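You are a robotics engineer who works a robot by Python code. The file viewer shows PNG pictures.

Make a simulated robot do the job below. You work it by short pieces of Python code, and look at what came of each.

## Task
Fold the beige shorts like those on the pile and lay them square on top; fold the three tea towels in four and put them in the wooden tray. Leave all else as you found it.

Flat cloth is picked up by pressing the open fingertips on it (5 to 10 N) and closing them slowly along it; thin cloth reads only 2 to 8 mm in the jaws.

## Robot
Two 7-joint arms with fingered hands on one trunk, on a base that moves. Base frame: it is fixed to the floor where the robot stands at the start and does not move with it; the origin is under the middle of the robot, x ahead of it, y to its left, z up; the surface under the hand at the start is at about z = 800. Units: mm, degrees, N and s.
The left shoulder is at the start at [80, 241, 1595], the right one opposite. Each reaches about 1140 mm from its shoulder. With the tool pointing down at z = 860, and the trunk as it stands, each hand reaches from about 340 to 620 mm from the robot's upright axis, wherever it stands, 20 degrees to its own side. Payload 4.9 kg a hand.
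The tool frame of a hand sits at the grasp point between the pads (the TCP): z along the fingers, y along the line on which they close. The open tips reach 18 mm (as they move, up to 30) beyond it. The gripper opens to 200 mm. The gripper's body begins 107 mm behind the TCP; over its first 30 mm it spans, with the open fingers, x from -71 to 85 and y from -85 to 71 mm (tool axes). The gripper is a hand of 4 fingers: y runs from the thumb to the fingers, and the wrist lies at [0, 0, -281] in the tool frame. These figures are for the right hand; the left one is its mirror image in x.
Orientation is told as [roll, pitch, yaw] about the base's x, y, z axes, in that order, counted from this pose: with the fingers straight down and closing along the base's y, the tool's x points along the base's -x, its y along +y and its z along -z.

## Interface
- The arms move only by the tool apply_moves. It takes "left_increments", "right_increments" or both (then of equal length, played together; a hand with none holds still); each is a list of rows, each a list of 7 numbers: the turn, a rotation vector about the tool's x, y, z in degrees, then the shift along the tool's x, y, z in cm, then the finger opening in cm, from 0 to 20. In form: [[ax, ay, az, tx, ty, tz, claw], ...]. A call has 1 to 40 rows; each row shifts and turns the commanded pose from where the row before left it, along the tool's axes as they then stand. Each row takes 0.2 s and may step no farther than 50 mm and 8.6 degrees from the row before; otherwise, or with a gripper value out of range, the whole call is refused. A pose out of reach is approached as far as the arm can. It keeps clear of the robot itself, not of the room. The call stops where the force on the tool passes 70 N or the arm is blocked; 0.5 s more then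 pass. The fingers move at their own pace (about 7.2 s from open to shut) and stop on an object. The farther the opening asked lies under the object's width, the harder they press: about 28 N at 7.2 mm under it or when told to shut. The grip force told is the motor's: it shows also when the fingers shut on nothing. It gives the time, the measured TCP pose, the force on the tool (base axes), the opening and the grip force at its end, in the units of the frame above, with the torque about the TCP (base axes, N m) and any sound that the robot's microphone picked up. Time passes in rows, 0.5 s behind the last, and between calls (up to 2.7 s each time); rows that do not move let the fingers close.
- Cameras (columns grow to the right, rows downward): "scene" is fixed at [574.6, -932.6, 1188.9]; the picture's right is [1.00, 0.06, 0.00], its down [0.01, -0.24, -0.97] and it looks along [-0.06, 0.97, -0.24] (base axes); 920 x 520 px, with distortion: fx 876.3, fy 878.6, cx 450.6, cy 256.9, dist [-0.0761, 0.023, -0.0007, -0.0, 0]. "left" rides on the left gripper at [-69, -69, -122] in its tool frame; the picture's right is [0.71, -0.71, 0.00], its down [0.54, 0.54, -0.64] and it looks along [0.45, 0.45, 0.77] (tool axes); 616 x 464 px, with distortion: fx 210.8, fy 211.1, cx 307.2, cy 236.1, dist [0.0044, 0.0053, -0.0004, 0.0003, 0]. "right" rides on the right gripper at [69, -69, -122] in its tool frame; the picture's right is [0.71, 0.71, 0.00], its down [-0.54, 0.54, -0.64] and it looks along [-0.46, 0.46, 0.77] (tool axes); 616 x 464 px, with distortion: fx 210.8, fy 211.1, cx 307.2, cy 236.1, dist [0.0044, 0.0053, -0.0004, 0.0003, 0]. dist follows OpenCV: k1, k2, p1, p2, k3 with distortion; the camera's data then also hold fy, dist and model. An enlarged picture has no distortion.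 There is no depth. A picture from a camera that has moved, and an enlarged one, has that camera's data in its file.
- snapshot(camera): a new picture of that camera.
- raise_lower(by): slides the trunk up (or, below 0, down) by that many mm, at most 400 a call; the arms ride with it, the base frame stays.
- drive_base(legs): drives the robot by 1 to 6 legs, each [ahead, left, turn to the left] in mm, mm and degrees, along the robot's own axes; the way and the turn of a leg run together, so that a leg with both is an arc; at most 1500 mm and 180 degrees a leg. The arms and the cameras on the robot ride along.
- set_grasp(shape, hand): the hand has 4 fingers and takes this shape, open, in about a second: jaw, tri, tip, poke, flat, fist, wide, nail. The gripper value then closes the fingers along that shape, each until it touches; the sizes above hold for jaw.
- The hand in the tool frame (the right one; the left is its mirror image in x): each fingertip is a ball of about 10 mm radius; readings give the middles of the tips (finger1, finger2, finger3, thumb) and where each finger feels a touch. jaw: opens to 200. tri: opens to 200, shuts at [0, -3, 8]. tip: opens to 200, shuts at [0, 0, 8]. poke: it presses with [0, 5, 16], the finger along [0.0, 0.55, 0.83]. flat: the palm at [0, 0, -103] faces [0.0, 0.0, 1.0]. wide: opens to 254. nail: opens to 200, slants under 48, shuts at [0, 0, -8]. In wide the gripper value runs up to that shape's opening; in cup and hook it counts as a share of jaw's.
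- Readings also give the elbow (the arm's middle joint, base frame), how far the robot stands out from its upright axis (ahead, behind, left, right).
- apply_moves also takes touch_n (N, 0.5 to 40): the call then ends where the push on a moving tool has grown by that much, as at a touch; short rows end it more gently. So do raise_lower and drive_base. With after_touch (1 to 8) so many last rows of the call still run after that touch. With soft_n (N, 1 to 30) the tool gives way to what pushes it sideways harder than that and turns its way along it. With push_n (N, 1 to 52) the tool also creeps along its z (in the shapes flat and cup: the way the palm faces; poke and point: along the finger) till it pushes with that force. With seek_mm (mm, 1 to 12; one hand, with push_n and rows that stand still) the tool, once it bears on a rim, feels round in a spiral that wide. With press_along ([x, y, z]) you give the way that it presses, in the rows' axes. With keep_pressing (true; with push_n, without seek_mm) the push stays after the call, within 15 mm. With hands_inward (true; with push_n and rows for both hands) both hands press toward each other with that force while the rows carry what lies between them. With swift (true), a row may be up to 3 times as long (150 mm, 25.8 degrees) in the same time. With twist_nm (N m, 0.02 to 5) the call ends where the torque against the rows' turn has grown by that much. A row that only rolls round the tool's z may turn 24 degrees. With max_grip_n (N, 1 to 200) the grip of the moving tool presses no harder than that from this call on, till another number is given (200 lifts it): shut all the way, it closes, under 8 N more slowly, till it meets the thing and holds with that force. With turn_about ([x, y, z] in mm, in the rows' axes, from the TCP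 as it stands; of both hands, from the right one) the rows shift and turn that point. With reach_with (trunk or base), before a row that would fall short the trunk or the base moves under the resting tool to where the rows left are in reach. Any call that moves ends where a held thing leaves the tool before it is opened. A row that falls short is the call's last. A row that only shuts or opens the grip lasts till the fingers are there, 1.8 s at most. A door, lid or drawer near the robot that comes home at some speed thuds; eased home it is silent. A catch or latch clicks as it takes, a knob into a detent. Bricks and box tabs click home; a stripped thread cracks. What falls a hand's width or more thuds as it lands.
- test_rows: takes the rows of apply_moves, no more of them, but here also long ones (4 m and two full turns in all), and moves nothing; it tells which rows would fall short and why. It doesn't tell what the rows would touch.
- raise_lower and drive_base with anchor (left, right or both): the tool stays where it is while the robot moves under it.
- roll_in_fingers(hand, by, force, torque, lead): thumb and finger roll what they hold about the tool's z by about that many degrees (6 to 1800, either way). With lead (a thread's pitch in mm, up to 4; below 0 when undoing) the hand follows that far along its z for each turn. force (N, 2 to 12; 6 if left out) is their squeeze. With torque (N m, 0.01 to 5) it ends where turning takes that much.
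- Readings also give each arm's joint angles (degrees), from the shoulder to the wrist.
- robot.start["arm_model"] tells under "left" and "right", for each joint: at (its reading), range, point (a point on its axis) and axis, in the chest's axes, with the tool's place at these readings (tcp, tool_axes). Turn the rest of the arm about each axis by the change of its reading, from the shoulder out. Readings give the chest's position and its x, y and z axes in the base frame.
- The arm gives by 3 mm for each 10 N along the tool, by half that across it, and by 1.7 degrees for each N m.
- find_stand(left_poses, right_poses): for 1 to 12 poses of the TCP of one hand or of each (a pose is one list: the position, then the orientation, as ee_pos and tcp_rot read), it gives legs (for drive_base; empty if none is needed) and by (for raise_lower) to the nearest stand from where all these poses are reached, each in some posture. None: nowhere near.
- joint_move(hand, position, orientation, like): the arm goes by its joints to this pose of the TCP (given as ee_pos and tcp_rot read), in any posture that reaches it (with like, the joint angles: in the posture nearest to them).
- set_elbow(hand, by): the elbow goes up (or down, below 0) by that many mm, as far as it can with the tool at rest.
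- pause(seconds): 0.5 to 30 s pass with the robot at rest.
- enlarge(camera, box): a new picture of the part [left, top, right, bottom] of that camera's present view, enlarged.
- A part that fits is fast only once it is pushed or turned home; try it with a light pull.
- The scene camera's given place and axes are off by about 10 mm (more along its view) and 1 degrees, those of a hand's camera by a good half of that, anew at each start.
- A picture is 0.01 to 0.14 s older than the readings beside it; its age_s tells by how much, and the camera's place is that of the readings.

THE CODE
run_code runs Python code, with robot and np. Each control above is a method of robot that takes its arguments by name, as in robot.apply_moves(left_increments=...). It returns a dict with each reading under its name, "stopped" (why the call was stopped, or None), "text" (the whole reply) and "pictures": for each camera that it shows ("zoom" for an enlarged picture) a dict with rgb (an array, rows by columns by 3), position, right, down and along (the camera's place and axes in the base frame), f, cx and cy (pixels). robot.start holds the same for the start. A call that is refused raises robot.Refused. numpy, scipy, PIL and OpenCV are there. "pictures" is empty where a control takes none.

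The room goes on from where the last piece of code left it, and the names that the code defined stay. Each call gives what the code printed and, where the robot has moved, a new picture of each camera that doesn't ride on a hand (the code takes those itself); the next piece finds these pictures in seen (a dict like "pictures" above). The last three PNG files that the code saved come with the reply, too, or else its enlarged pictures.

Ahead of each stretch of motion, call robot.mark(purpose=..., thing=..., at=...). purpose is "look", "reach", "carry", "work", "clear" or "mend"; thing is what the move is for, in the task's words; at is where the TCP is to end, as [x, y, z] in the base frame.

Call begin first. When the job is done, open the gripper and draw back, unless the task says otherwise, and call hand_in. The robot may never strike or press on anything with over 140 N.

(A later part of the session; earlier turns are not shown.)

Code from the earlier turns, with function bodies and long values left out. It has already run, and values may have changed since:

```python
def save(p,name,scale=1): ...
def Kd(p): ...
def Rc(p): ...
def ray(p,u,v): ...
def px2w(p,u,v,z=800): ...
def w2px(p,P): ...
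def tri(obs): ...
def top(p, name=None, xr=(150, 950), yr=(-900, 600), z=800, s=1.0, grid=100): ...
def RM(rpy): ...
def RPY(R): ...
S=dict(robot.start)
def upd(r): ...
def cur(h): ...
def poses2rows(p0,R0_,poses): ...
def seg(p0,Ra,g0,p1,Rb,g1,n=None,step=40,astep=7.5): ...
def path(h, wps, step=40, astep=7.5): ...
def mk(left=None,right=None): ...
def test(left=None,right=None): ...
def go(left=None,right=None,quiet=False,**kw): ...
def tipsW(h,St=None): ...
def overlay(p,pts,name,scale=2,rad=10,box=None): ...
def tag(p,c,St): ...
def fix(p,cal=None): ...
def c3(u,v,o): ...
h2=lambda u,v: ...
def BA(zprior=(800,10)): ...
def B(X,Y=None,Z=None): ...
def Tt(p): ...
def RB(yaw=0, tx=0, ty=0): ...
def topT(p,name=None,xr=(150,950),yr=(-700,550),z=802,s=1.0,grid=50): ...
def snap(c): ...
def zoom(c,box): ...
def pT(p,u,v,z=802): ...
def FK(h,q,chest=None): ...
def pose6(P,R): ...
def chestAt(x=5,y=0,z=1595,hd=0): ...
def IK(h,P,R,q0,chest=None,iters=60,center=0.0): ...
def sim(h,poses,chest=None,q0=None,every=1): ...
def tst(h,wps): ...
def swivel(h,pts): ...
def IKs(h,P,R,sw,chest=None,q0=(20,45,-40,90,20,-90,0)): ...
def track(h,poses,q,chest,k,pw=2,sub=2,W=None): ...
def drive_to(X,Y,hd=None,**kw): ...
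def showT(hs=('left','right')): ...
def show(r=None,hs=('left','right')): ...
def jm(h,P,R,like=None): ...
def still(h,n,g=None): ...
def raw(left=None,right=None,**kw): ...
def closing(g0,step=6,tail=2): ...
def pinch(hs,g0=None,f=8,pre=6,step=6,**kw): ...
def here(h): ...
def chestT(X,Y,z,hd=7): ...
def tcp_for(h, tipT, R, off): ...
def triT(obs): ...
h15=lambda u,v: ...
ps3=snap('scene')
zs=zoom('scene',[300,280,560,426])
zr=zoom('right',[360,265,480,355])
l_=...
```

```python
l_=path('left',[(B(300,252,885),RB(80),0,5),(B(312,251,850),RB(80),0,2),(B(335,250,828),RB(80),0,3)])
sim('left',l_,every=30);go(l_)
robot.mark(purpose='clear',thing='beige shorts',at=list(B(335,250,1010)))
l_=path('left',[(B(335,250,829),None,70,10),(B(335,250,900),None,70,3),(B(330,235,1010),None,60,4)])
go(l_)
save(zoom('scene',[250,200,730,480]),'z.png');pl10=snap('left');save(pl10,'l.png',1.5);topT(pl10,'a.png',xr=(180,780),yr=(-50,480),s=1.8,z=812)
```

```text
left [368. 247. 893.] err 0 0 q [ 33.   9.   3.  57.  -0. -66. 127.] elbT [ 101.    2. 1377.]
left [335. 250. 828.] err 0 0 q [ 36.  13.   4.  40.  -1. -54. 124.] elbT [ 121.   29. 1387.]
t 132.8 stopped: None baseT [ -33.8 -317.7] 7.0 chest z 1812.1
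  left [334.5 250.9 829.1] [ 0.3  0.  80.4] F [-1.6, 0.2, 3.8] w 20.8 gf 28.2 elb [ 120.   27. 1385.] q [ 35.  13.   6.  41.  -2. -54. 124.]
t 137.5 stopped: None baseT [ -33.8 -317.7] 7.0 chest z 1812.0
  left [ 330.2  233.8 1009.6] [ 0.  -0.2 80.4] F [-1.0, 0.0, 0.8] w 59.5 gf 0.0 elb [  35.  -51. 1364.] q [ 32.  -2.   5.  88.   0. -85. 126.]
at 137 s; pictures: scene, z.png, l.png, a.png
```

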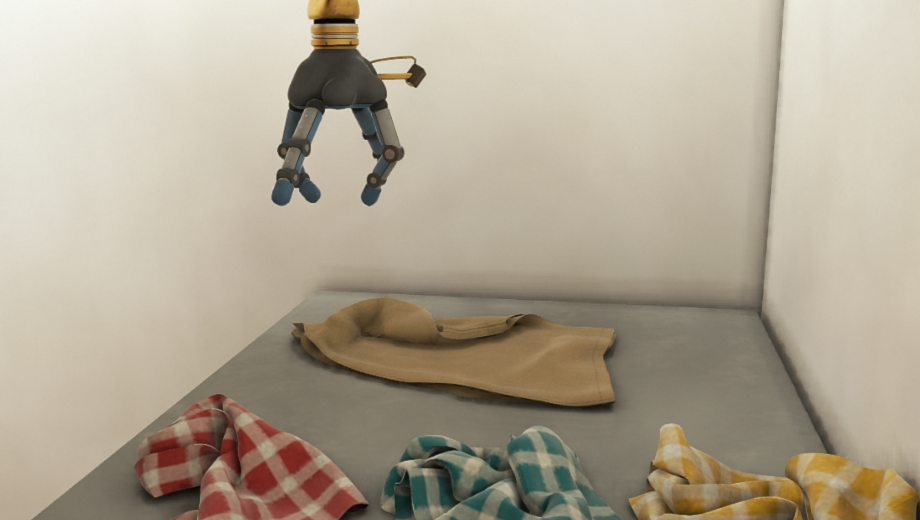

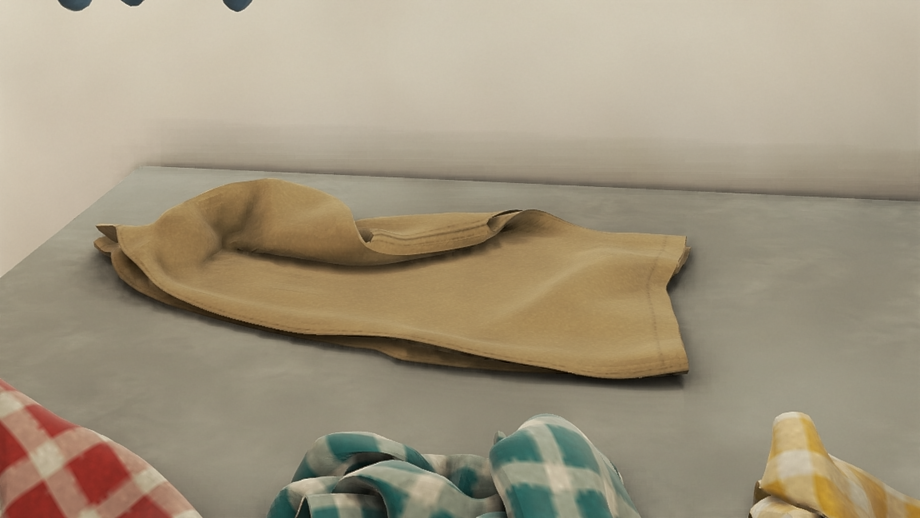

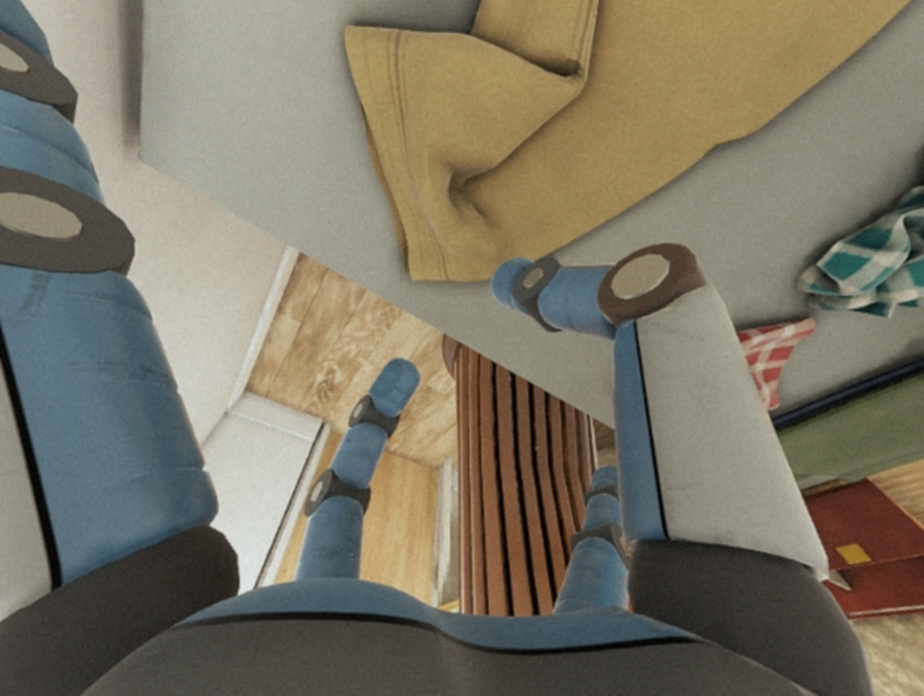

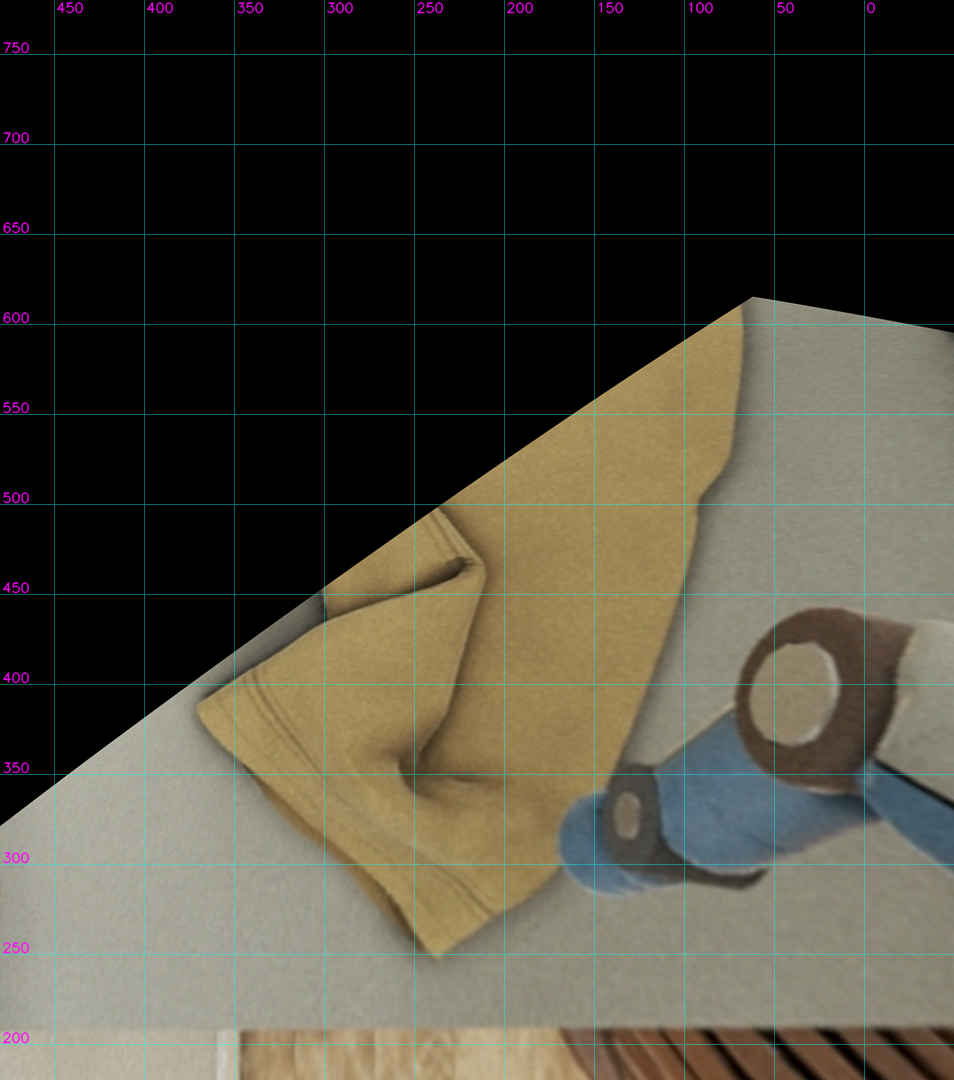

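```python
l_=path('left',[(B(700,-40,1200),RB(-78),70)])
sim('left',l_,every=7)
qR,e,pts,s_=IKs('right',B(700,-290,1200),RB(102),50,None,q0=(20,45,-70,80,45,-90,-110));print(qR,e,Tt(pts[3]),s_)
q0=np.array(S['right_joint angles'])
for t in np.linspace(0,1,7):
    p,Q,pts,_=FK('right',q0+(qR-q0)*t);print(Tt(p).round(),Tt(pts[5]).round(),Tt(pts[3]).round(),(Q[:,2]).round(2))
topT(snap('scene'),'a.png',xr=(180,780),yr=(-50,480),s=1.8,z=808)
```

```text
left [ 347.  221. 1018.] err 0 0 q [ 30.  -1.   4.  88.  -0. -86. 122.] elbT [  39.  -50. 1364.]
left [ 465.  134. 1079.] err 0 0 q [ 22.   5.  -5.  90.   0. -94.  89.] elbT [  86.  -37. 1370.]
left [ 582.   47. 1139.] err 0 0 q [ 16.  16. -14.  83.   4. -99.  54.] elbT [ 173.  -17. 1395.]
left [ 700.  -40. 1200.] err 0 0 q [ 10.  33. -24.  68.  13. -98.  18.] elbT [ 287.   -8. 1460.]
[  19.8   46.7  -70.8   69.6   43.5  -89.3 -142.4] 2.9021763658615687e-13 [ 410.9 -585.3 1515.9] 50.000000000000036
[ 262. -817. 1298.] [ 260. -818. 1578.] [  45. -992. 1887.] [ 0.  0. -1.]
[ 461. -798. 1293.] [ 411. -775. 1568.] [ 160. -991. 1819.] [ 0.2 -0.1 -1. ]
[ 629. -715. 1310.] [ 539. -691. 1575.] [ 268. -951. 1752.] [ 0.3 -0.1 -0.9]
[ 742. -601. 1328.] [ 632. -587. 1586.] [ 355. -879. 1687.] [ 0.4 -0.1 -0.9]
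[ 791. -483. 1322.] [ 689. -481. 1583.] [ 410. -784. 1626.] [ 0.4 -0.1 -0.9]
[ 778. -376. 1278.] [ 713. -380. 1551.] [ 428. -682. 1568.] [ 0.2 -0.  -1. ]
[ 700. -290. 1200.] [ 700. -290. 1481.] [ 411. -585. 1516.] [ 0.  0. -1.]
at 137 s; pictures: a.png
```

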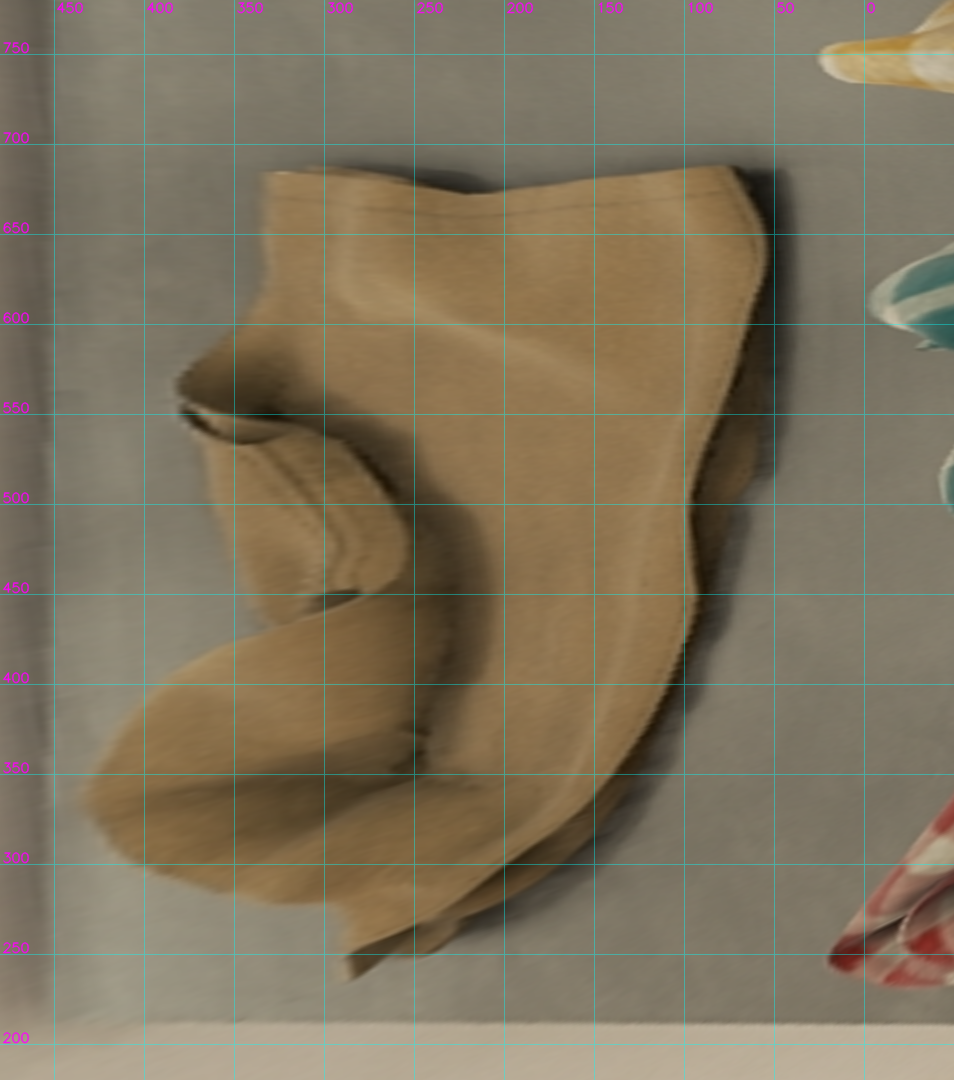

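```python
r_=path('right',[(B(450,-640,1260),RB(25),70,8),(B(690,-290,1200),RB(76),70,16)])
l_=path('left',[(B(690,-60,1200),RB(-104),70,24)])
qr=sim('right',r_,every=4);ql=sim('left',l_,every=8)
t=test(l_,r_)
```

```text
right [ 289. -795. 1292.] err 0 0 q [ 100.  102. -141.  135.   56.  -47.  -43.] elbT [  79. -995. 1870.]
right [ 381. -706. 1274.] err 0 0 q [  83.   94. -137.  132.   58.  -54.  -42.] elbT [ 209. -978. 1817.]
right [ 465. -618. 1256.] err 0 0 q [  67.   90. -132.  123.   63.  -56.  -47.] elbT [ 325. -922. 1782.]
right [ 525. -531. 1241.] err 0 0 q [  53.   86. -129.  114.   68.  -57.  -55.] elbT [ 405. -850. 1759.]
right [ 585. -443. 1226.] err 0 0 q [  40.   84. -125.  102.   74.  -58.  -68.] elbT [ 462. -765. 1738.]
right [ 645. -356. 1211.] err 0 0 q [  28.   80. -122.   87.   80.  -58.  -85.] elbT [ 496. -672. 1715.]
right [ 690. -290. 1200.] err 0 0 q [  18.   77. -118.   72.   85.  -59. -100.] elbT [ 506. -595. 1693.]
left [ 345.  222. 1018.] err 0 0 q [ 31.  -2.   4.  88.  -0. -86. 136.] elbT [  38.  -51. 1364.]
left [ 465.  124. 1081.] err 70 19 q [ 97. -29. -50. 107. -13. -77. 165.] elbT [  97. -253. 1410.]
left [ 585.   26. 1144.] err 116 46 q [103. -64. -36. 105.  16. -25. 170.] elbT [ 174. -425. 1585.]
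left [ 690.  -60. 1200.] err 157 9 q [102. -24. -97.  98. 154.  93. 146.] elbT [ 117. -236. 1407.]
left hand would fall short: row 13, 14, 15, 16, 17, 18, 19, 20, 21, 22, 23, 24 (row 13: joint 3, 7 at its end (1 is at the shoulder); short by 18.0 mm and 6.0 degrees; another posture of the arm reaches the last pose; with reach_with the robot looks for a place from which the rows are in reach)
left fingertips at the last pose, as now bent (base frame): [[624.0, -281.0, 1214.0], [714.0, -159.0, 1192.0], [729.0, -8.0, 1213.0], [640.0, -131.0, 1192.0]]
right fingertips at the last pose, as now bent (base frame): [[598.0, -507.0, 1214.0], [608.0, -356.0, 1193.0], [702.0, -236.0, 1214.0], [691.0, -388.0, 1193.0]]
at 137 s; pictures: scene
```

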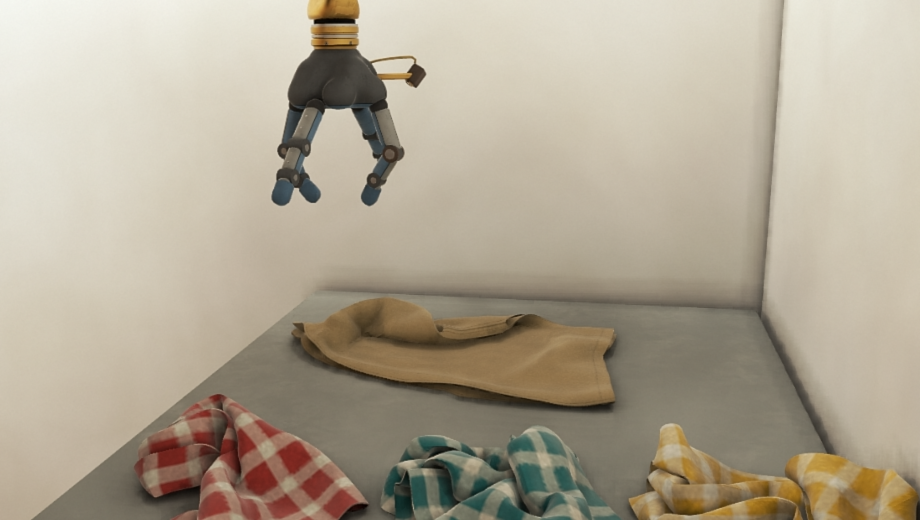

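```python
robot.mark(purpose='reach',thing='beige shorts, hem',at=list(B(645,85,822)))
r_=path('right',[(B(450,-640,1260),RB(25),70,9),(B(695,-268,1200),RB(76),70,17)])
l_=path('left',[(B(480,110,1110),RB(-12),70,13),(B(695,-48,1200),RB(-104),70,13)])
qr=sim('right',r_,every=40);ql=sim('left',l_,every=8)
t=test(l_,r_)
if 'every row' in t['text']:
    go(l_,r_)
    pl11=snap('left');pr11=snap('right');save(pr11,'r.png',1.5)
    drive_to(-100,30)
    upd(robot.raise_lower(by=-250));showT()
    pl12=snap('left');pr12=snap('right');topT(pr12,'a.png',xr=(400,800),yr=(-50,450),s=2,z=810);topT(pl12,'b.png',xr=(400,800),yr=(-50,450),s=2,z=810)
```

```text
right [ 287. -797. 1292.] err 0 0 q [ 100.  102. -142.  135.   57.  -47.  -43.] elbT [  76. -995. 1872.]
right [ 695. -268. 1200.] err 0 0 q [  15.   76. -117.   69.   86.  -60. -101.] elbT [ 506. -573. 1688.]
left [ 342.  224. 1017.] err 0 0 q [ 31.  -2.   4.  88.  -0. -86. 121.] elbT [  38.  -51. 1364.]
left [ 434.  148. 1079.] err 0 0 q [ 23.   2.  -3.  93.   0. -95.  79.] elbT [  66.  -44. 1367.]
left [ 546.   61. 1138.] err 0 0 q [  17.   12.  -12.   89.    3. -100.   38.] elbT [ 142.  -25. 1384.]
left [ 678.  -36. 1193.] err 0 0 q [  10.   30.  -23.   72.   11. -100.   -2.] elbT [ 266.  -10. 1444.]
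left [ 695.  -48. 1200.] err 0 0 q [  9.  33. -24.  69.  13. -99.  -8.] elbT [ 283.  -11. 1456.]
every row is in reach
left fingertips at the last pose, as now bent (base frame): [[630.0, -270.0, 1212.0], [720.0, -148.0, 1191.0], [736.0, 2.0, 1212.0], [647.0, -120.0, 1191.0]]
right fingertips at the last pose, as now bent (base frame): [[605.0, -486.0, 1214.0], [616.0, -335.0, 1193.0], [709.0, -214.0, 1214.0], [699.0, -367.0, 1193.0]]
t 143.8 stopped: None baseT [ -33.8 -317.7] 7.0 chest z 1811.7
  left [ 695.   -49.1 1198. ] [   0.     0.1 -104.2] F [-1.0, -1.0, 0.6] w 69.8 gf 0.0 elb [ 275.   -3. 1450.] q [  12.   32.  -28.   72.   14. -100.   -6.]
  right [ 695.8 -267.5 1200.1] [-0.1  0.2 76. ] F [0.0, -0.9, 0.6] w 69.8 gf 0.1 elb [ 510. -580. 1693.] q [  16.   77. -117.   72.   85.  -60.  -99.]
t 146.9 stopped: None baseT [-96.9  32.7] 7.1 chest z 1811.8
  left [ 628.1  301.3 1198.3] [   0.1    0.  -104.2] F [-0.2, -0.9, 1.9] w 69.8 gf 0.0 elb [ 209.  346. 1450.] q [  12.   32.  -28.   72.   14. -100.   -6.]
  right [ 628.7   83.1 1200.5] [-0.1  0.2 76. ] F [0.0, 0.0, 0.9] w 69.8 gf 0.0 elb [ 443. -231. 1693.] q [  16.   77. -117.   72.   85.  -60.  -99.]
t 150.6 stopped: None baseT [-96.8  32.6] 7.1 chest z 1561.6
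  left [628.3 300.  949.1] [   0.1    0.1 -104.2] F [0.0, 0.2, 0.8] w 69.8 gf 0.1 elb [ 210.  345. 1200.] q [  11.   32.  -27.   72.   14. -100.   -6.]
  right [628.2  81.7 950.9] [-0.1  0.2 76. ] F [0.8, -0.1, 1.9] w 69.8 gf 0.0 elb [ 443. -231. 1443.] q [  16.   77. -117.   72.   85.  -60.  -99.]
at 151 s; pictures: scene, r.png, a.png, b.png
```

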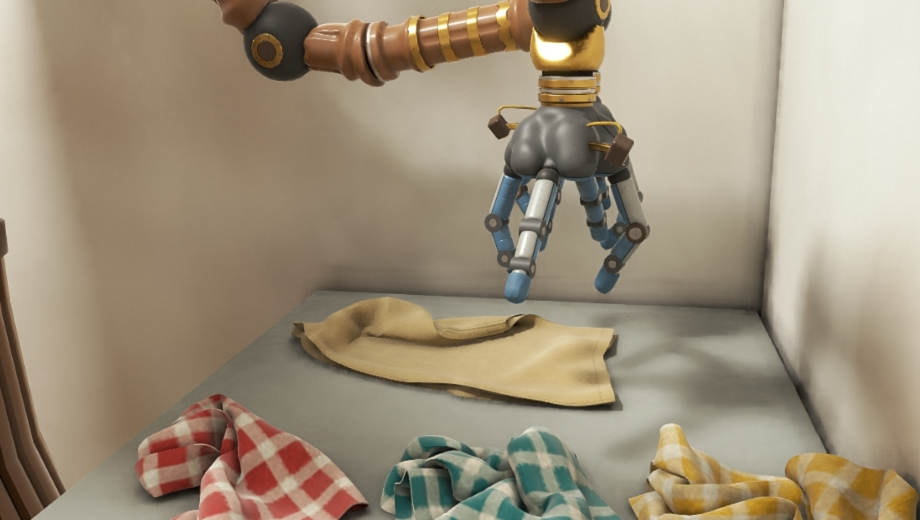

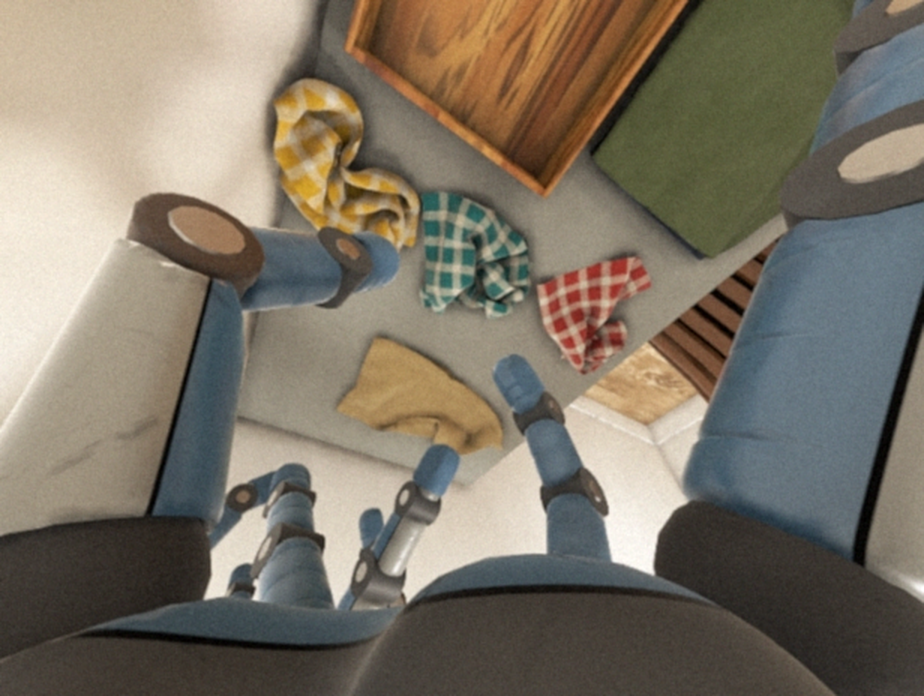

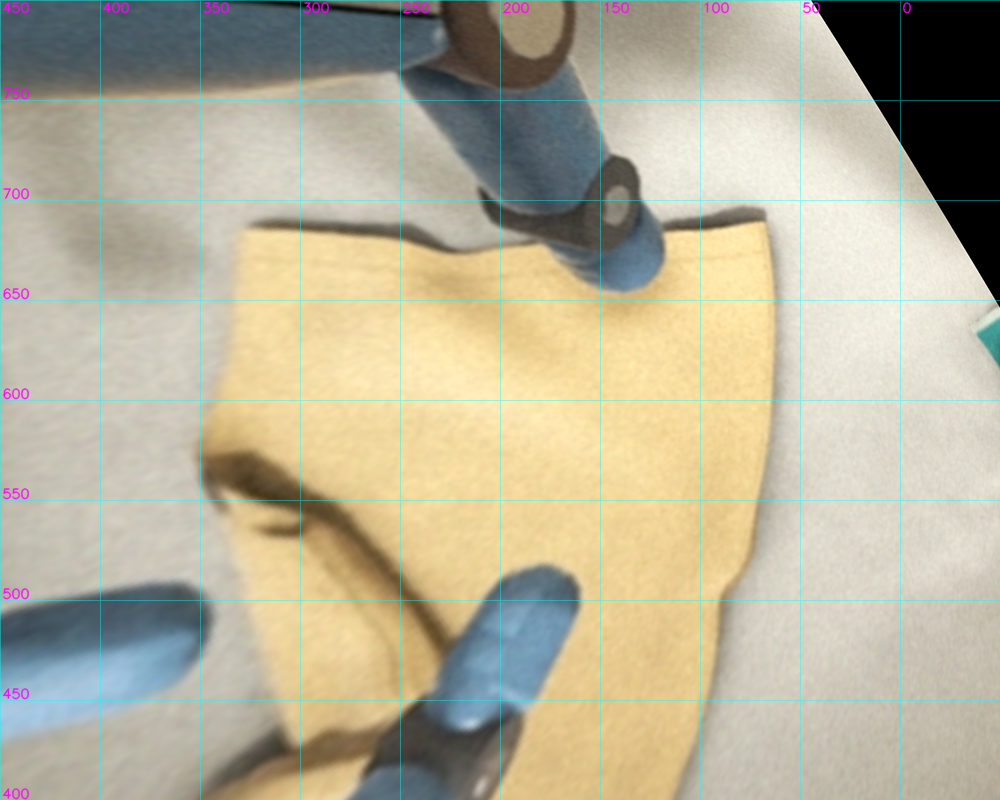

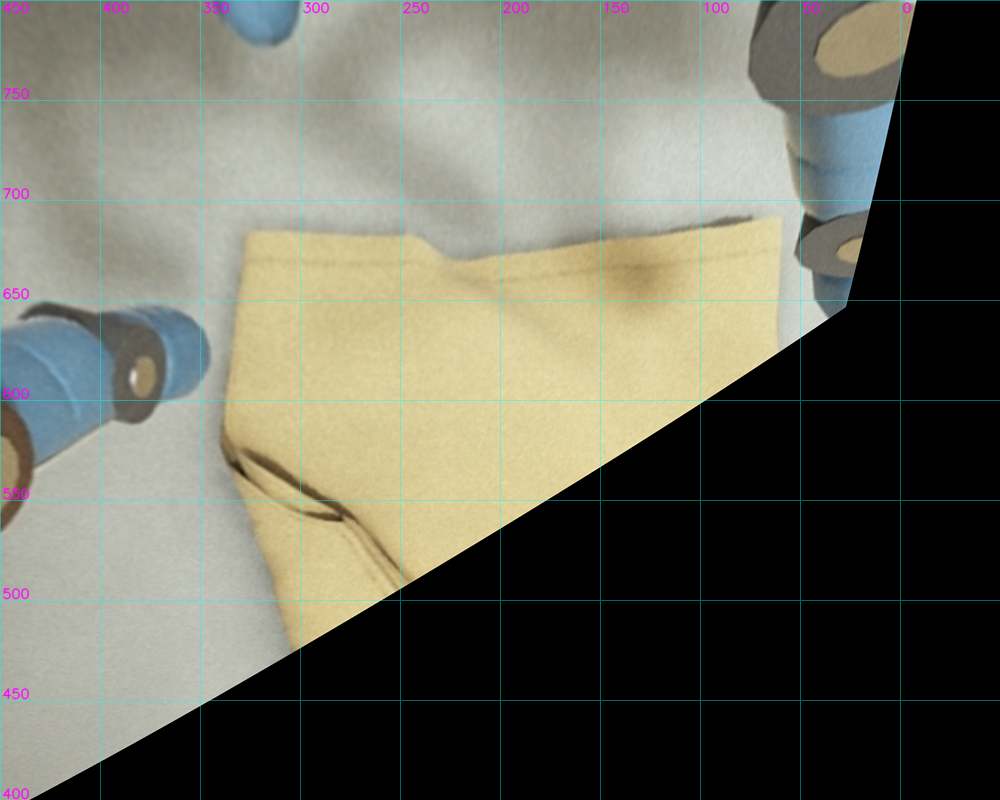

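```python
YL,YR=-104,76
lA=path('left',[(B(632,303,834),RB(YL),70,5)]);rA=path('right',[(B(637,97,834),RB(YR),70,5)])
ql=sim('left',lA,every=9);qr=sim('right',rA,every=9)
def segs(pts,n):
    out=[]
    for a,b,k in zip(pts[:-1],pts[1:],n): out+=seg(B(a[0]),a[1],0,B(b[0]),b[1],0,k)
    return out
for h,Y,yaw,q in(('left',290,YL,ql),('right',85,YR,qr)):
    q=sim(h,segs([((632,Y+12,820),RB(yaw)),((600,Y,930),RB(yaw,15)),((560,Y-15,1040),RB(yaw,35))],[4,4]),None,q,every=4)
    q=sim(h,segs([((560,Y-15,1290),RB(yaw,35)),((640,Y-25,1270),RB(yaw,35)),((420,Y-25,1020),RB(yaw,35)),((270,Y-25,850),RB(yaw,25))],[3,8,6]),chestT(-97,33,1811),q,every=4)
robot.mark(purpose='reach',thing='beige shorts, hem corners',at=list(B(637,97,822)))
go(lA,rA)
```

```text
left [629. 301. 926.] err 0 0 q [ 11.  32. -27.  67.  14. -96.  -7.] elbT [ 216.  345. 1202.]
left [632. 303. 834.] err 0 0 q [  8.  34. -27.  51.  15. -82.  -8.] elbT [ 230.  335. 1210.]
right [630.  85. 928.] err 0 0 q [  14.   74. -117.   67.   85.  -59. -101.] elbT [ 441. -214. 1423.]
right [637.  97. 834.] err 0 0 q [   6.   65. -116.   47.   87.  -55. -111.] elbT [ 410. -153. 1355.]
left [624. 299. 847.] err 0 0 q [ 11.  29. -28.  61.  13. -84.  -7.] elbT [ 197.  338. 1187.]
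left [590. 286. 957.] err 0 0 q [ 18.  14. -29.  96.   5. -88.  -9.] elbT [  90.  321. 1135.]
left [ 560.  275. 1040.] err 0 0 q [ 20.   3. -29. 115.   0. -82. -12.] elbT [  14.  289. 1116.]
left [ 587.  272. 1283.] err 0 0 q [ 19.   7. -30. 110.   1. -81.  -9.] elbT [  37.  303. 1372.]
left [ 585.  265. 1207.] err 0 0 q [ 20.   4. -30. 102.  -1. -71. -10.] elbT [  16.  293. 1367.]
left [ 475.  265. 1082.] err 0 0 q [ 23. -13. -25. 100.  -2. -53. -20.] elbT [ -96.  236. 1367.]
left [370. 265. 963.] err 0 0 q [ 22. -21. -19.  90.   0. -39. -27.] elbT [-149.  211. 1378.]
left [270. 265. 850.] err 0 0 q [ 22. -21. -15.  74.   2. -30. -31.] elbT [-155.  214. 1379.]
right [624.  94. 847.] err 0 0 q [  10.   68. -120.   59.   80.  -52. -100.] elbT [ 422. -183. 1376.]
right [590.  81. 957.] err 0 0 q [  18.   82. -127.   93.   53.  -56.  -62.] elbT [ 451. -247. 1471.]
right [ 560.   70. 1040.] err 0 0 q [  20.   87. -128.  112.   35.  -71.  -44.] elbT [ 455. -264. 1509.]
right [ 587.   67. 1283.] err 0 0 q [  20.   87. -128.  107.   35.  -67.  -47.] elbT [ 447. -266. 1761.]
right [ 585.   60. 1207.] err 0 0 q [  19.   80. -132.  100.   30.  -64.  -45.] elbT [ 438. -257. 1705.]
right [ 475.   60. 1082.] err 0 0 q [  16.   65. -139.   96.   17.  -69.  -35.] elbT [ 399. -230. 1597.]
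right [370.  60. 963.] err 0 0 q [  12.   51. -142.   84.   11.  -67.  -30.] elbT [ 336. -198. 1507.]
right [270.  60. 850.] err 0 0 q [   6.   37. -141.   66.   10.  -57.  -29.] elbT [ 253. -165. 1438.]
t 152.1 stopped: None baseT [-96.8  32.6] 7.1 chest z 1561.5
  left [631.5 302.6 834.4] [   0.     0.1 -104.3] F [-1.2, 0.4, 0.5] w 69.8 gf 0.1 elb [ 221.  334. 1206.] q [  8.  33. -27.  53.  14. -83.  -8.]
  right [637.2  97.  833.5] [-0.1  0.2 76. ] F [-0.4, 1.0, 1.2] w 69.8 gf 0.1 elb [ 409. -160. 1356.] q [   7.   65. -115.   49.   85.  -55. -110.]
at 152 s; pictures: scene
```

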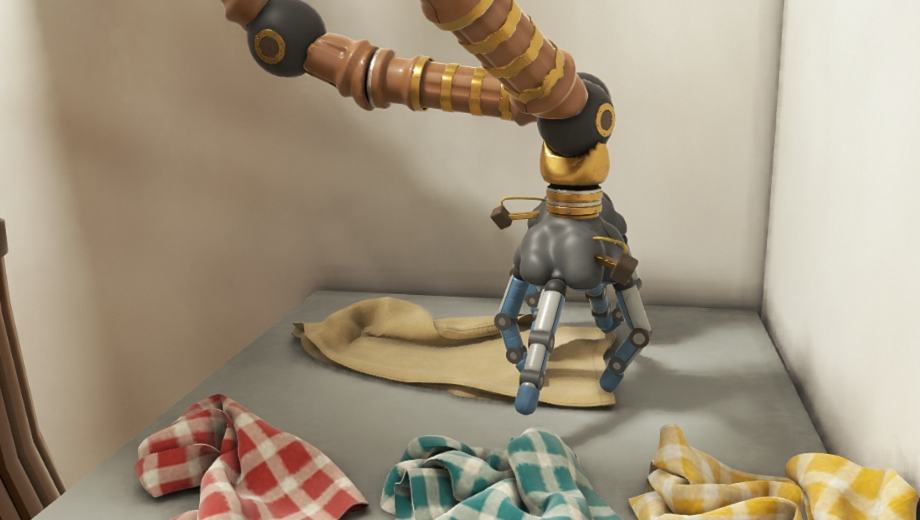

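```python
robot.mark(purpose='work',thing='beige shorts, pinch the hem',at=list(B(637,97,820)))
c_=still('left',8,70)+still('left',2,0)
r=raw(c_,c_,push_n=8);print(S['left_fingertips'],S['right_fingertips'])
if S['stopped'] is None and min(S['left_grip_width'],S['right_grip_width'])>6:
    robot.mark(purpose='mend',thing='beige shorts, hang them smooth and turn them over',at=list(B(270,70,850)))
    lA=path('left',[(B(627,301,850),RB(YL,2),0,2),(B(600,292,930),RB(YL,15),0,4),(B(560,280,1045),RB(YL,35),0,4)])
    rA=path('right',[(B(632,95,850),RB(YR,2),0,2),(B(603,86,930),RB(YR,15),0,4),(B(562,72,1045),RB(YR,35),0,4)])
    go(lA,rA)
save(snap('left'),'l.png',1.5);save(snap('right'),'r.png',1.5);save(zoom('scene',[250,100,730,440]),'z.png')
```

```text
t 157.4 stopped: None baseT [-96.8  32.6] 7.1 chest z 1561.5
  left [632.6 303.2 821.7] [   0.2    0.1 -104.3] F [-0.8, -0.5, 6.6] w 7.3 gf 27.9 elb [ 226.  332. 1210.] q [  8.  34. -27.  50.  14. -81.  -8.]
  right [637.8  97.8 822. ] [ 0.   0.1 75.9] F [-1.3, 1.0, 7.7] w 5.2 gf 28.0 elb [ 402. -150. 1346.] q [   6.   63. -114.   45.   85.  -55. -112.]
[[-126.1, 0.0, 1.0], [0.3, 13.8, 7.6], [125.0, 0.3, 0.9], [0.2, -9.3, 7.0]] [[125.6, 0.7, 2.3], [0.0, 15.3, 7.9], [-126.0, -0.1, 1.3], [0.3, -7.1, 6.8]]
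at 157 s; pictures: scene, l.png, r.png, z.png
```

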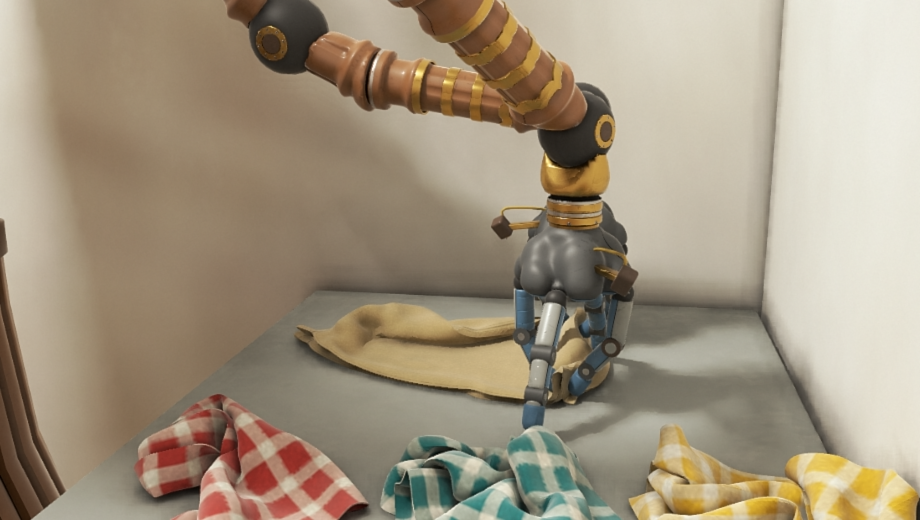

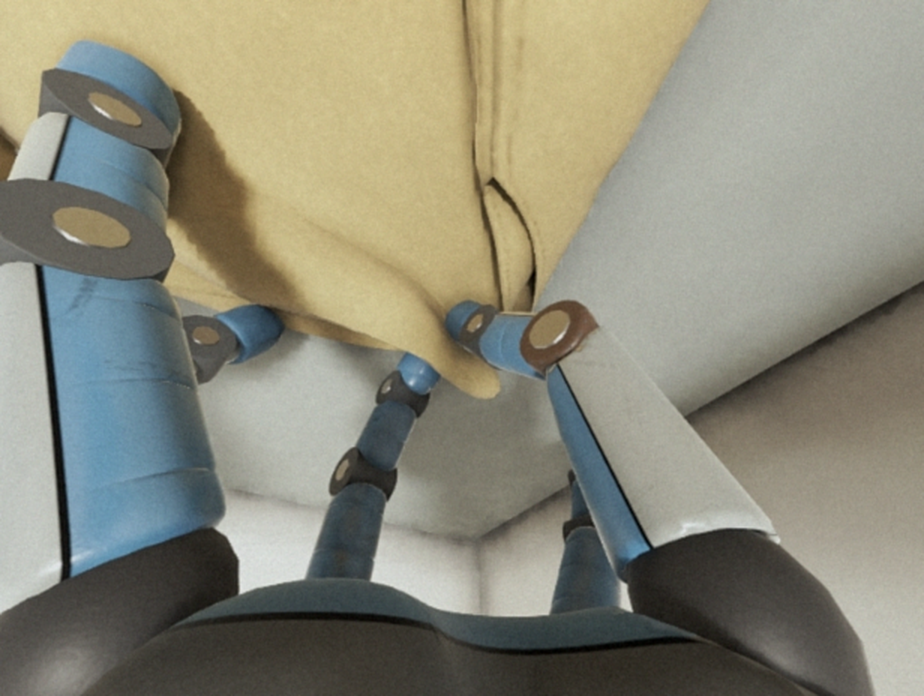

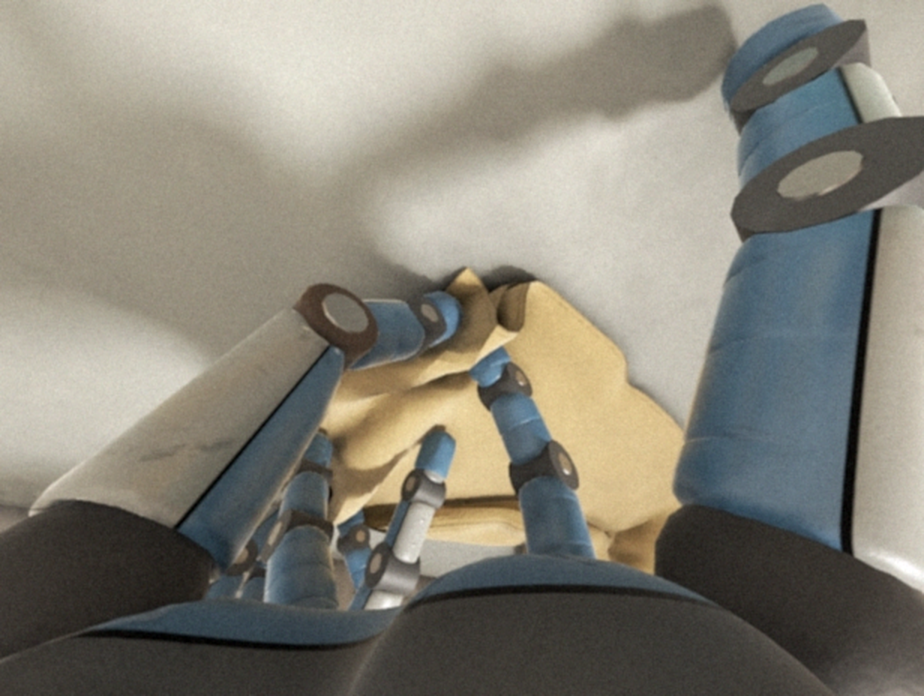

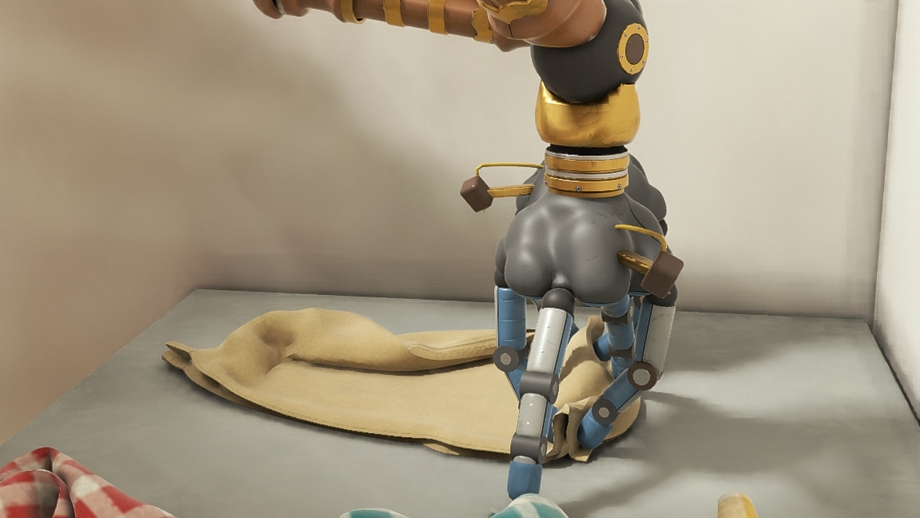

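```python
robot.mark(purpose='mend',thing='beige shorts, hang them smooth and turn them over',at=list(B(270,70,850)))
lA=path('left',[(B(628,302,850),RB(YL,2),0,2),(B(615,297,890),RB(YL,8),0,3)])
rA=path('right',[(B(633,96,850),RB(YR,2),0,2),(B(619,91,890),RB(YR,8),0,3)])
go(lA,rA)
save(snap('left'),'l.png',1.5);save(snap('right'),'r.png',1.5);save(zoom('scene',[440,250,700,440]),'z.png')
```

```text
t 158.9 stopped: None baseT [-96.9  32.6] 7.1 chest z 1562.4
  left [613.6 297.1 887.9] [   7.3    1.8 -103.8] F [-0.4, -0.1, -2.2] w 7.3 gf 28.1 elb [ 158.  335. 1167.] q [ 13.  24. -27.  75.  10. -88.  -8.]
  right [618.6  90.  887.6] [-7.7 -2.4 76.1] F [-0.6, 1.8, 0.6] w 5.0 gf 27.4 elb [ 431. -222. 1406.] q [  15.   72. -121.   72.   70.  -53.  -88.]
at 159 s; pictures: scene, l.png, r.png, z.png
```

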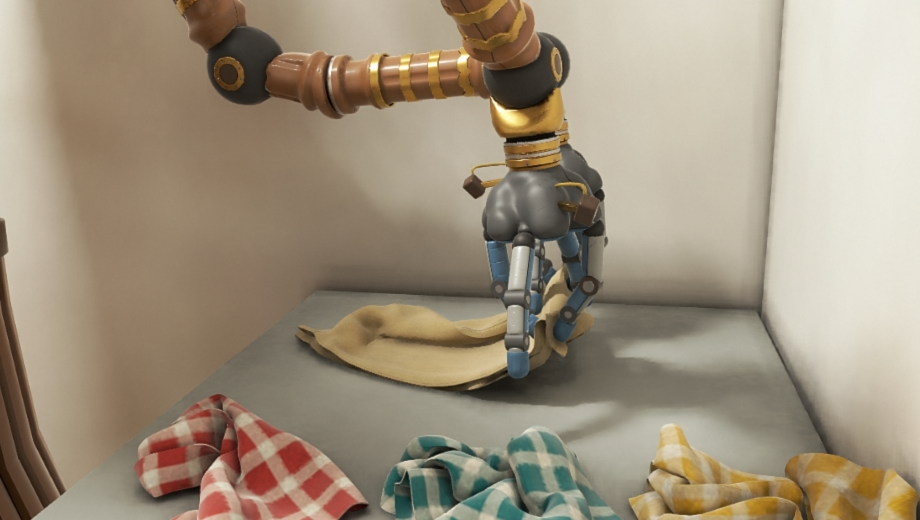

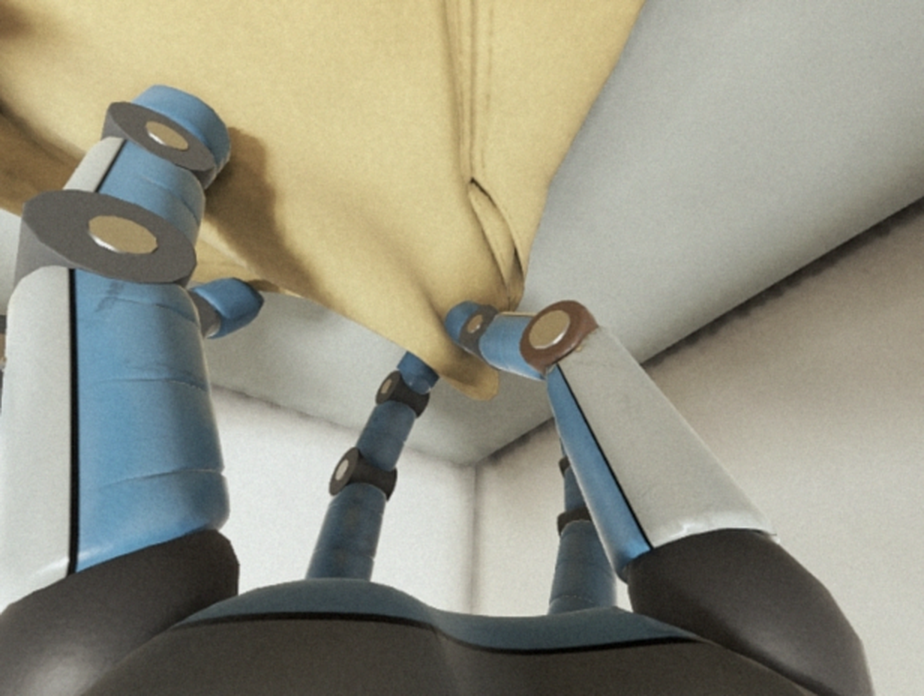

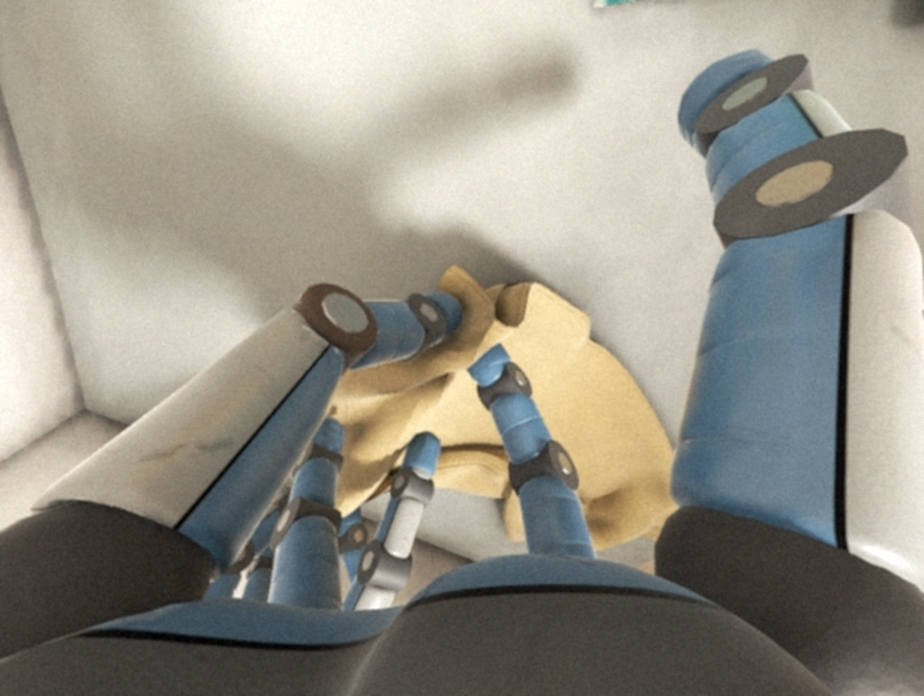

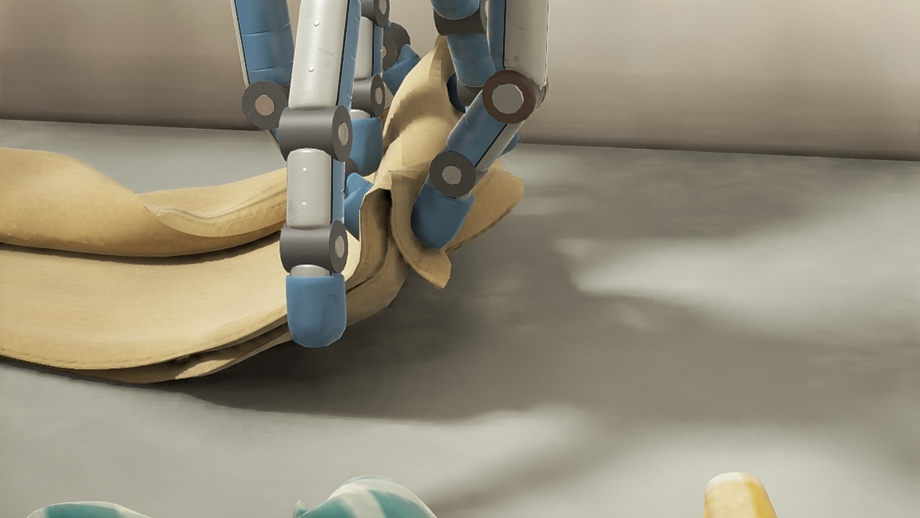

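```python
lA=path('left',[(B(590,288,960),RB(YL,20),0,3),(B(570,280,1030),RB(YL,32),0,3)])
rA=path('right',[(B(593,80,960),RB(YR,20),0,3),(B(572,68,1030),RB(YR,32),0,3)])
go(lA,rA)
if S['stopped'] is None:
    upd(robot.raise_lower(by=245));showT()
save(snap('left'),'l.png',1.5);save(snap('right'),'r.png',1.5)
```

```text
t 161.5 stopped: None baseT [-96.8  32.6] 7.1 chest z 1562.2
  left [ 569.7  279.6 1030. ] [  31.4    7.3 -101.8] F [-1.6, -0.2, -1.4] w 7.3 gf 28.2 elb [  28.  295. 1120.] q [ 18.   5. -26. 113.   1. -85. -12.]
  right [ 571.3   69.4 1030.2] [-31.1  -6.9  78.1] F [-1.6, 1.8, 0.7] w 5.0 gf 28.2 elb [ 447. -279. 1493.] q [  22.   84. -125.  109.   37.  -70.  -50.]
t 165.2 stopped: None baseT [-96.8  32.6] 7.1 chest z 1807.3
  left [ 570.3  279.5 1273.4] [  31.3    7.3 -101.8] F [-1.2, -2.8, -1.7] w 7.3 gf 27.7 elb [  27.  296. 1365.] q [ 19.   5. -28. 112.   1. -84. -11.]
  right [ 571.6   69.3 1274.4] [-31.1  -6.9  78.1] F [-2.3, 3.9, -1.4] w 5.0 gf 28.0 elb [ 447. -280. 1737.] q [  22.   84. -125.  109.   37.  -70.  -50.]
at 166 s; pictures: scene, l.png, r.png
```

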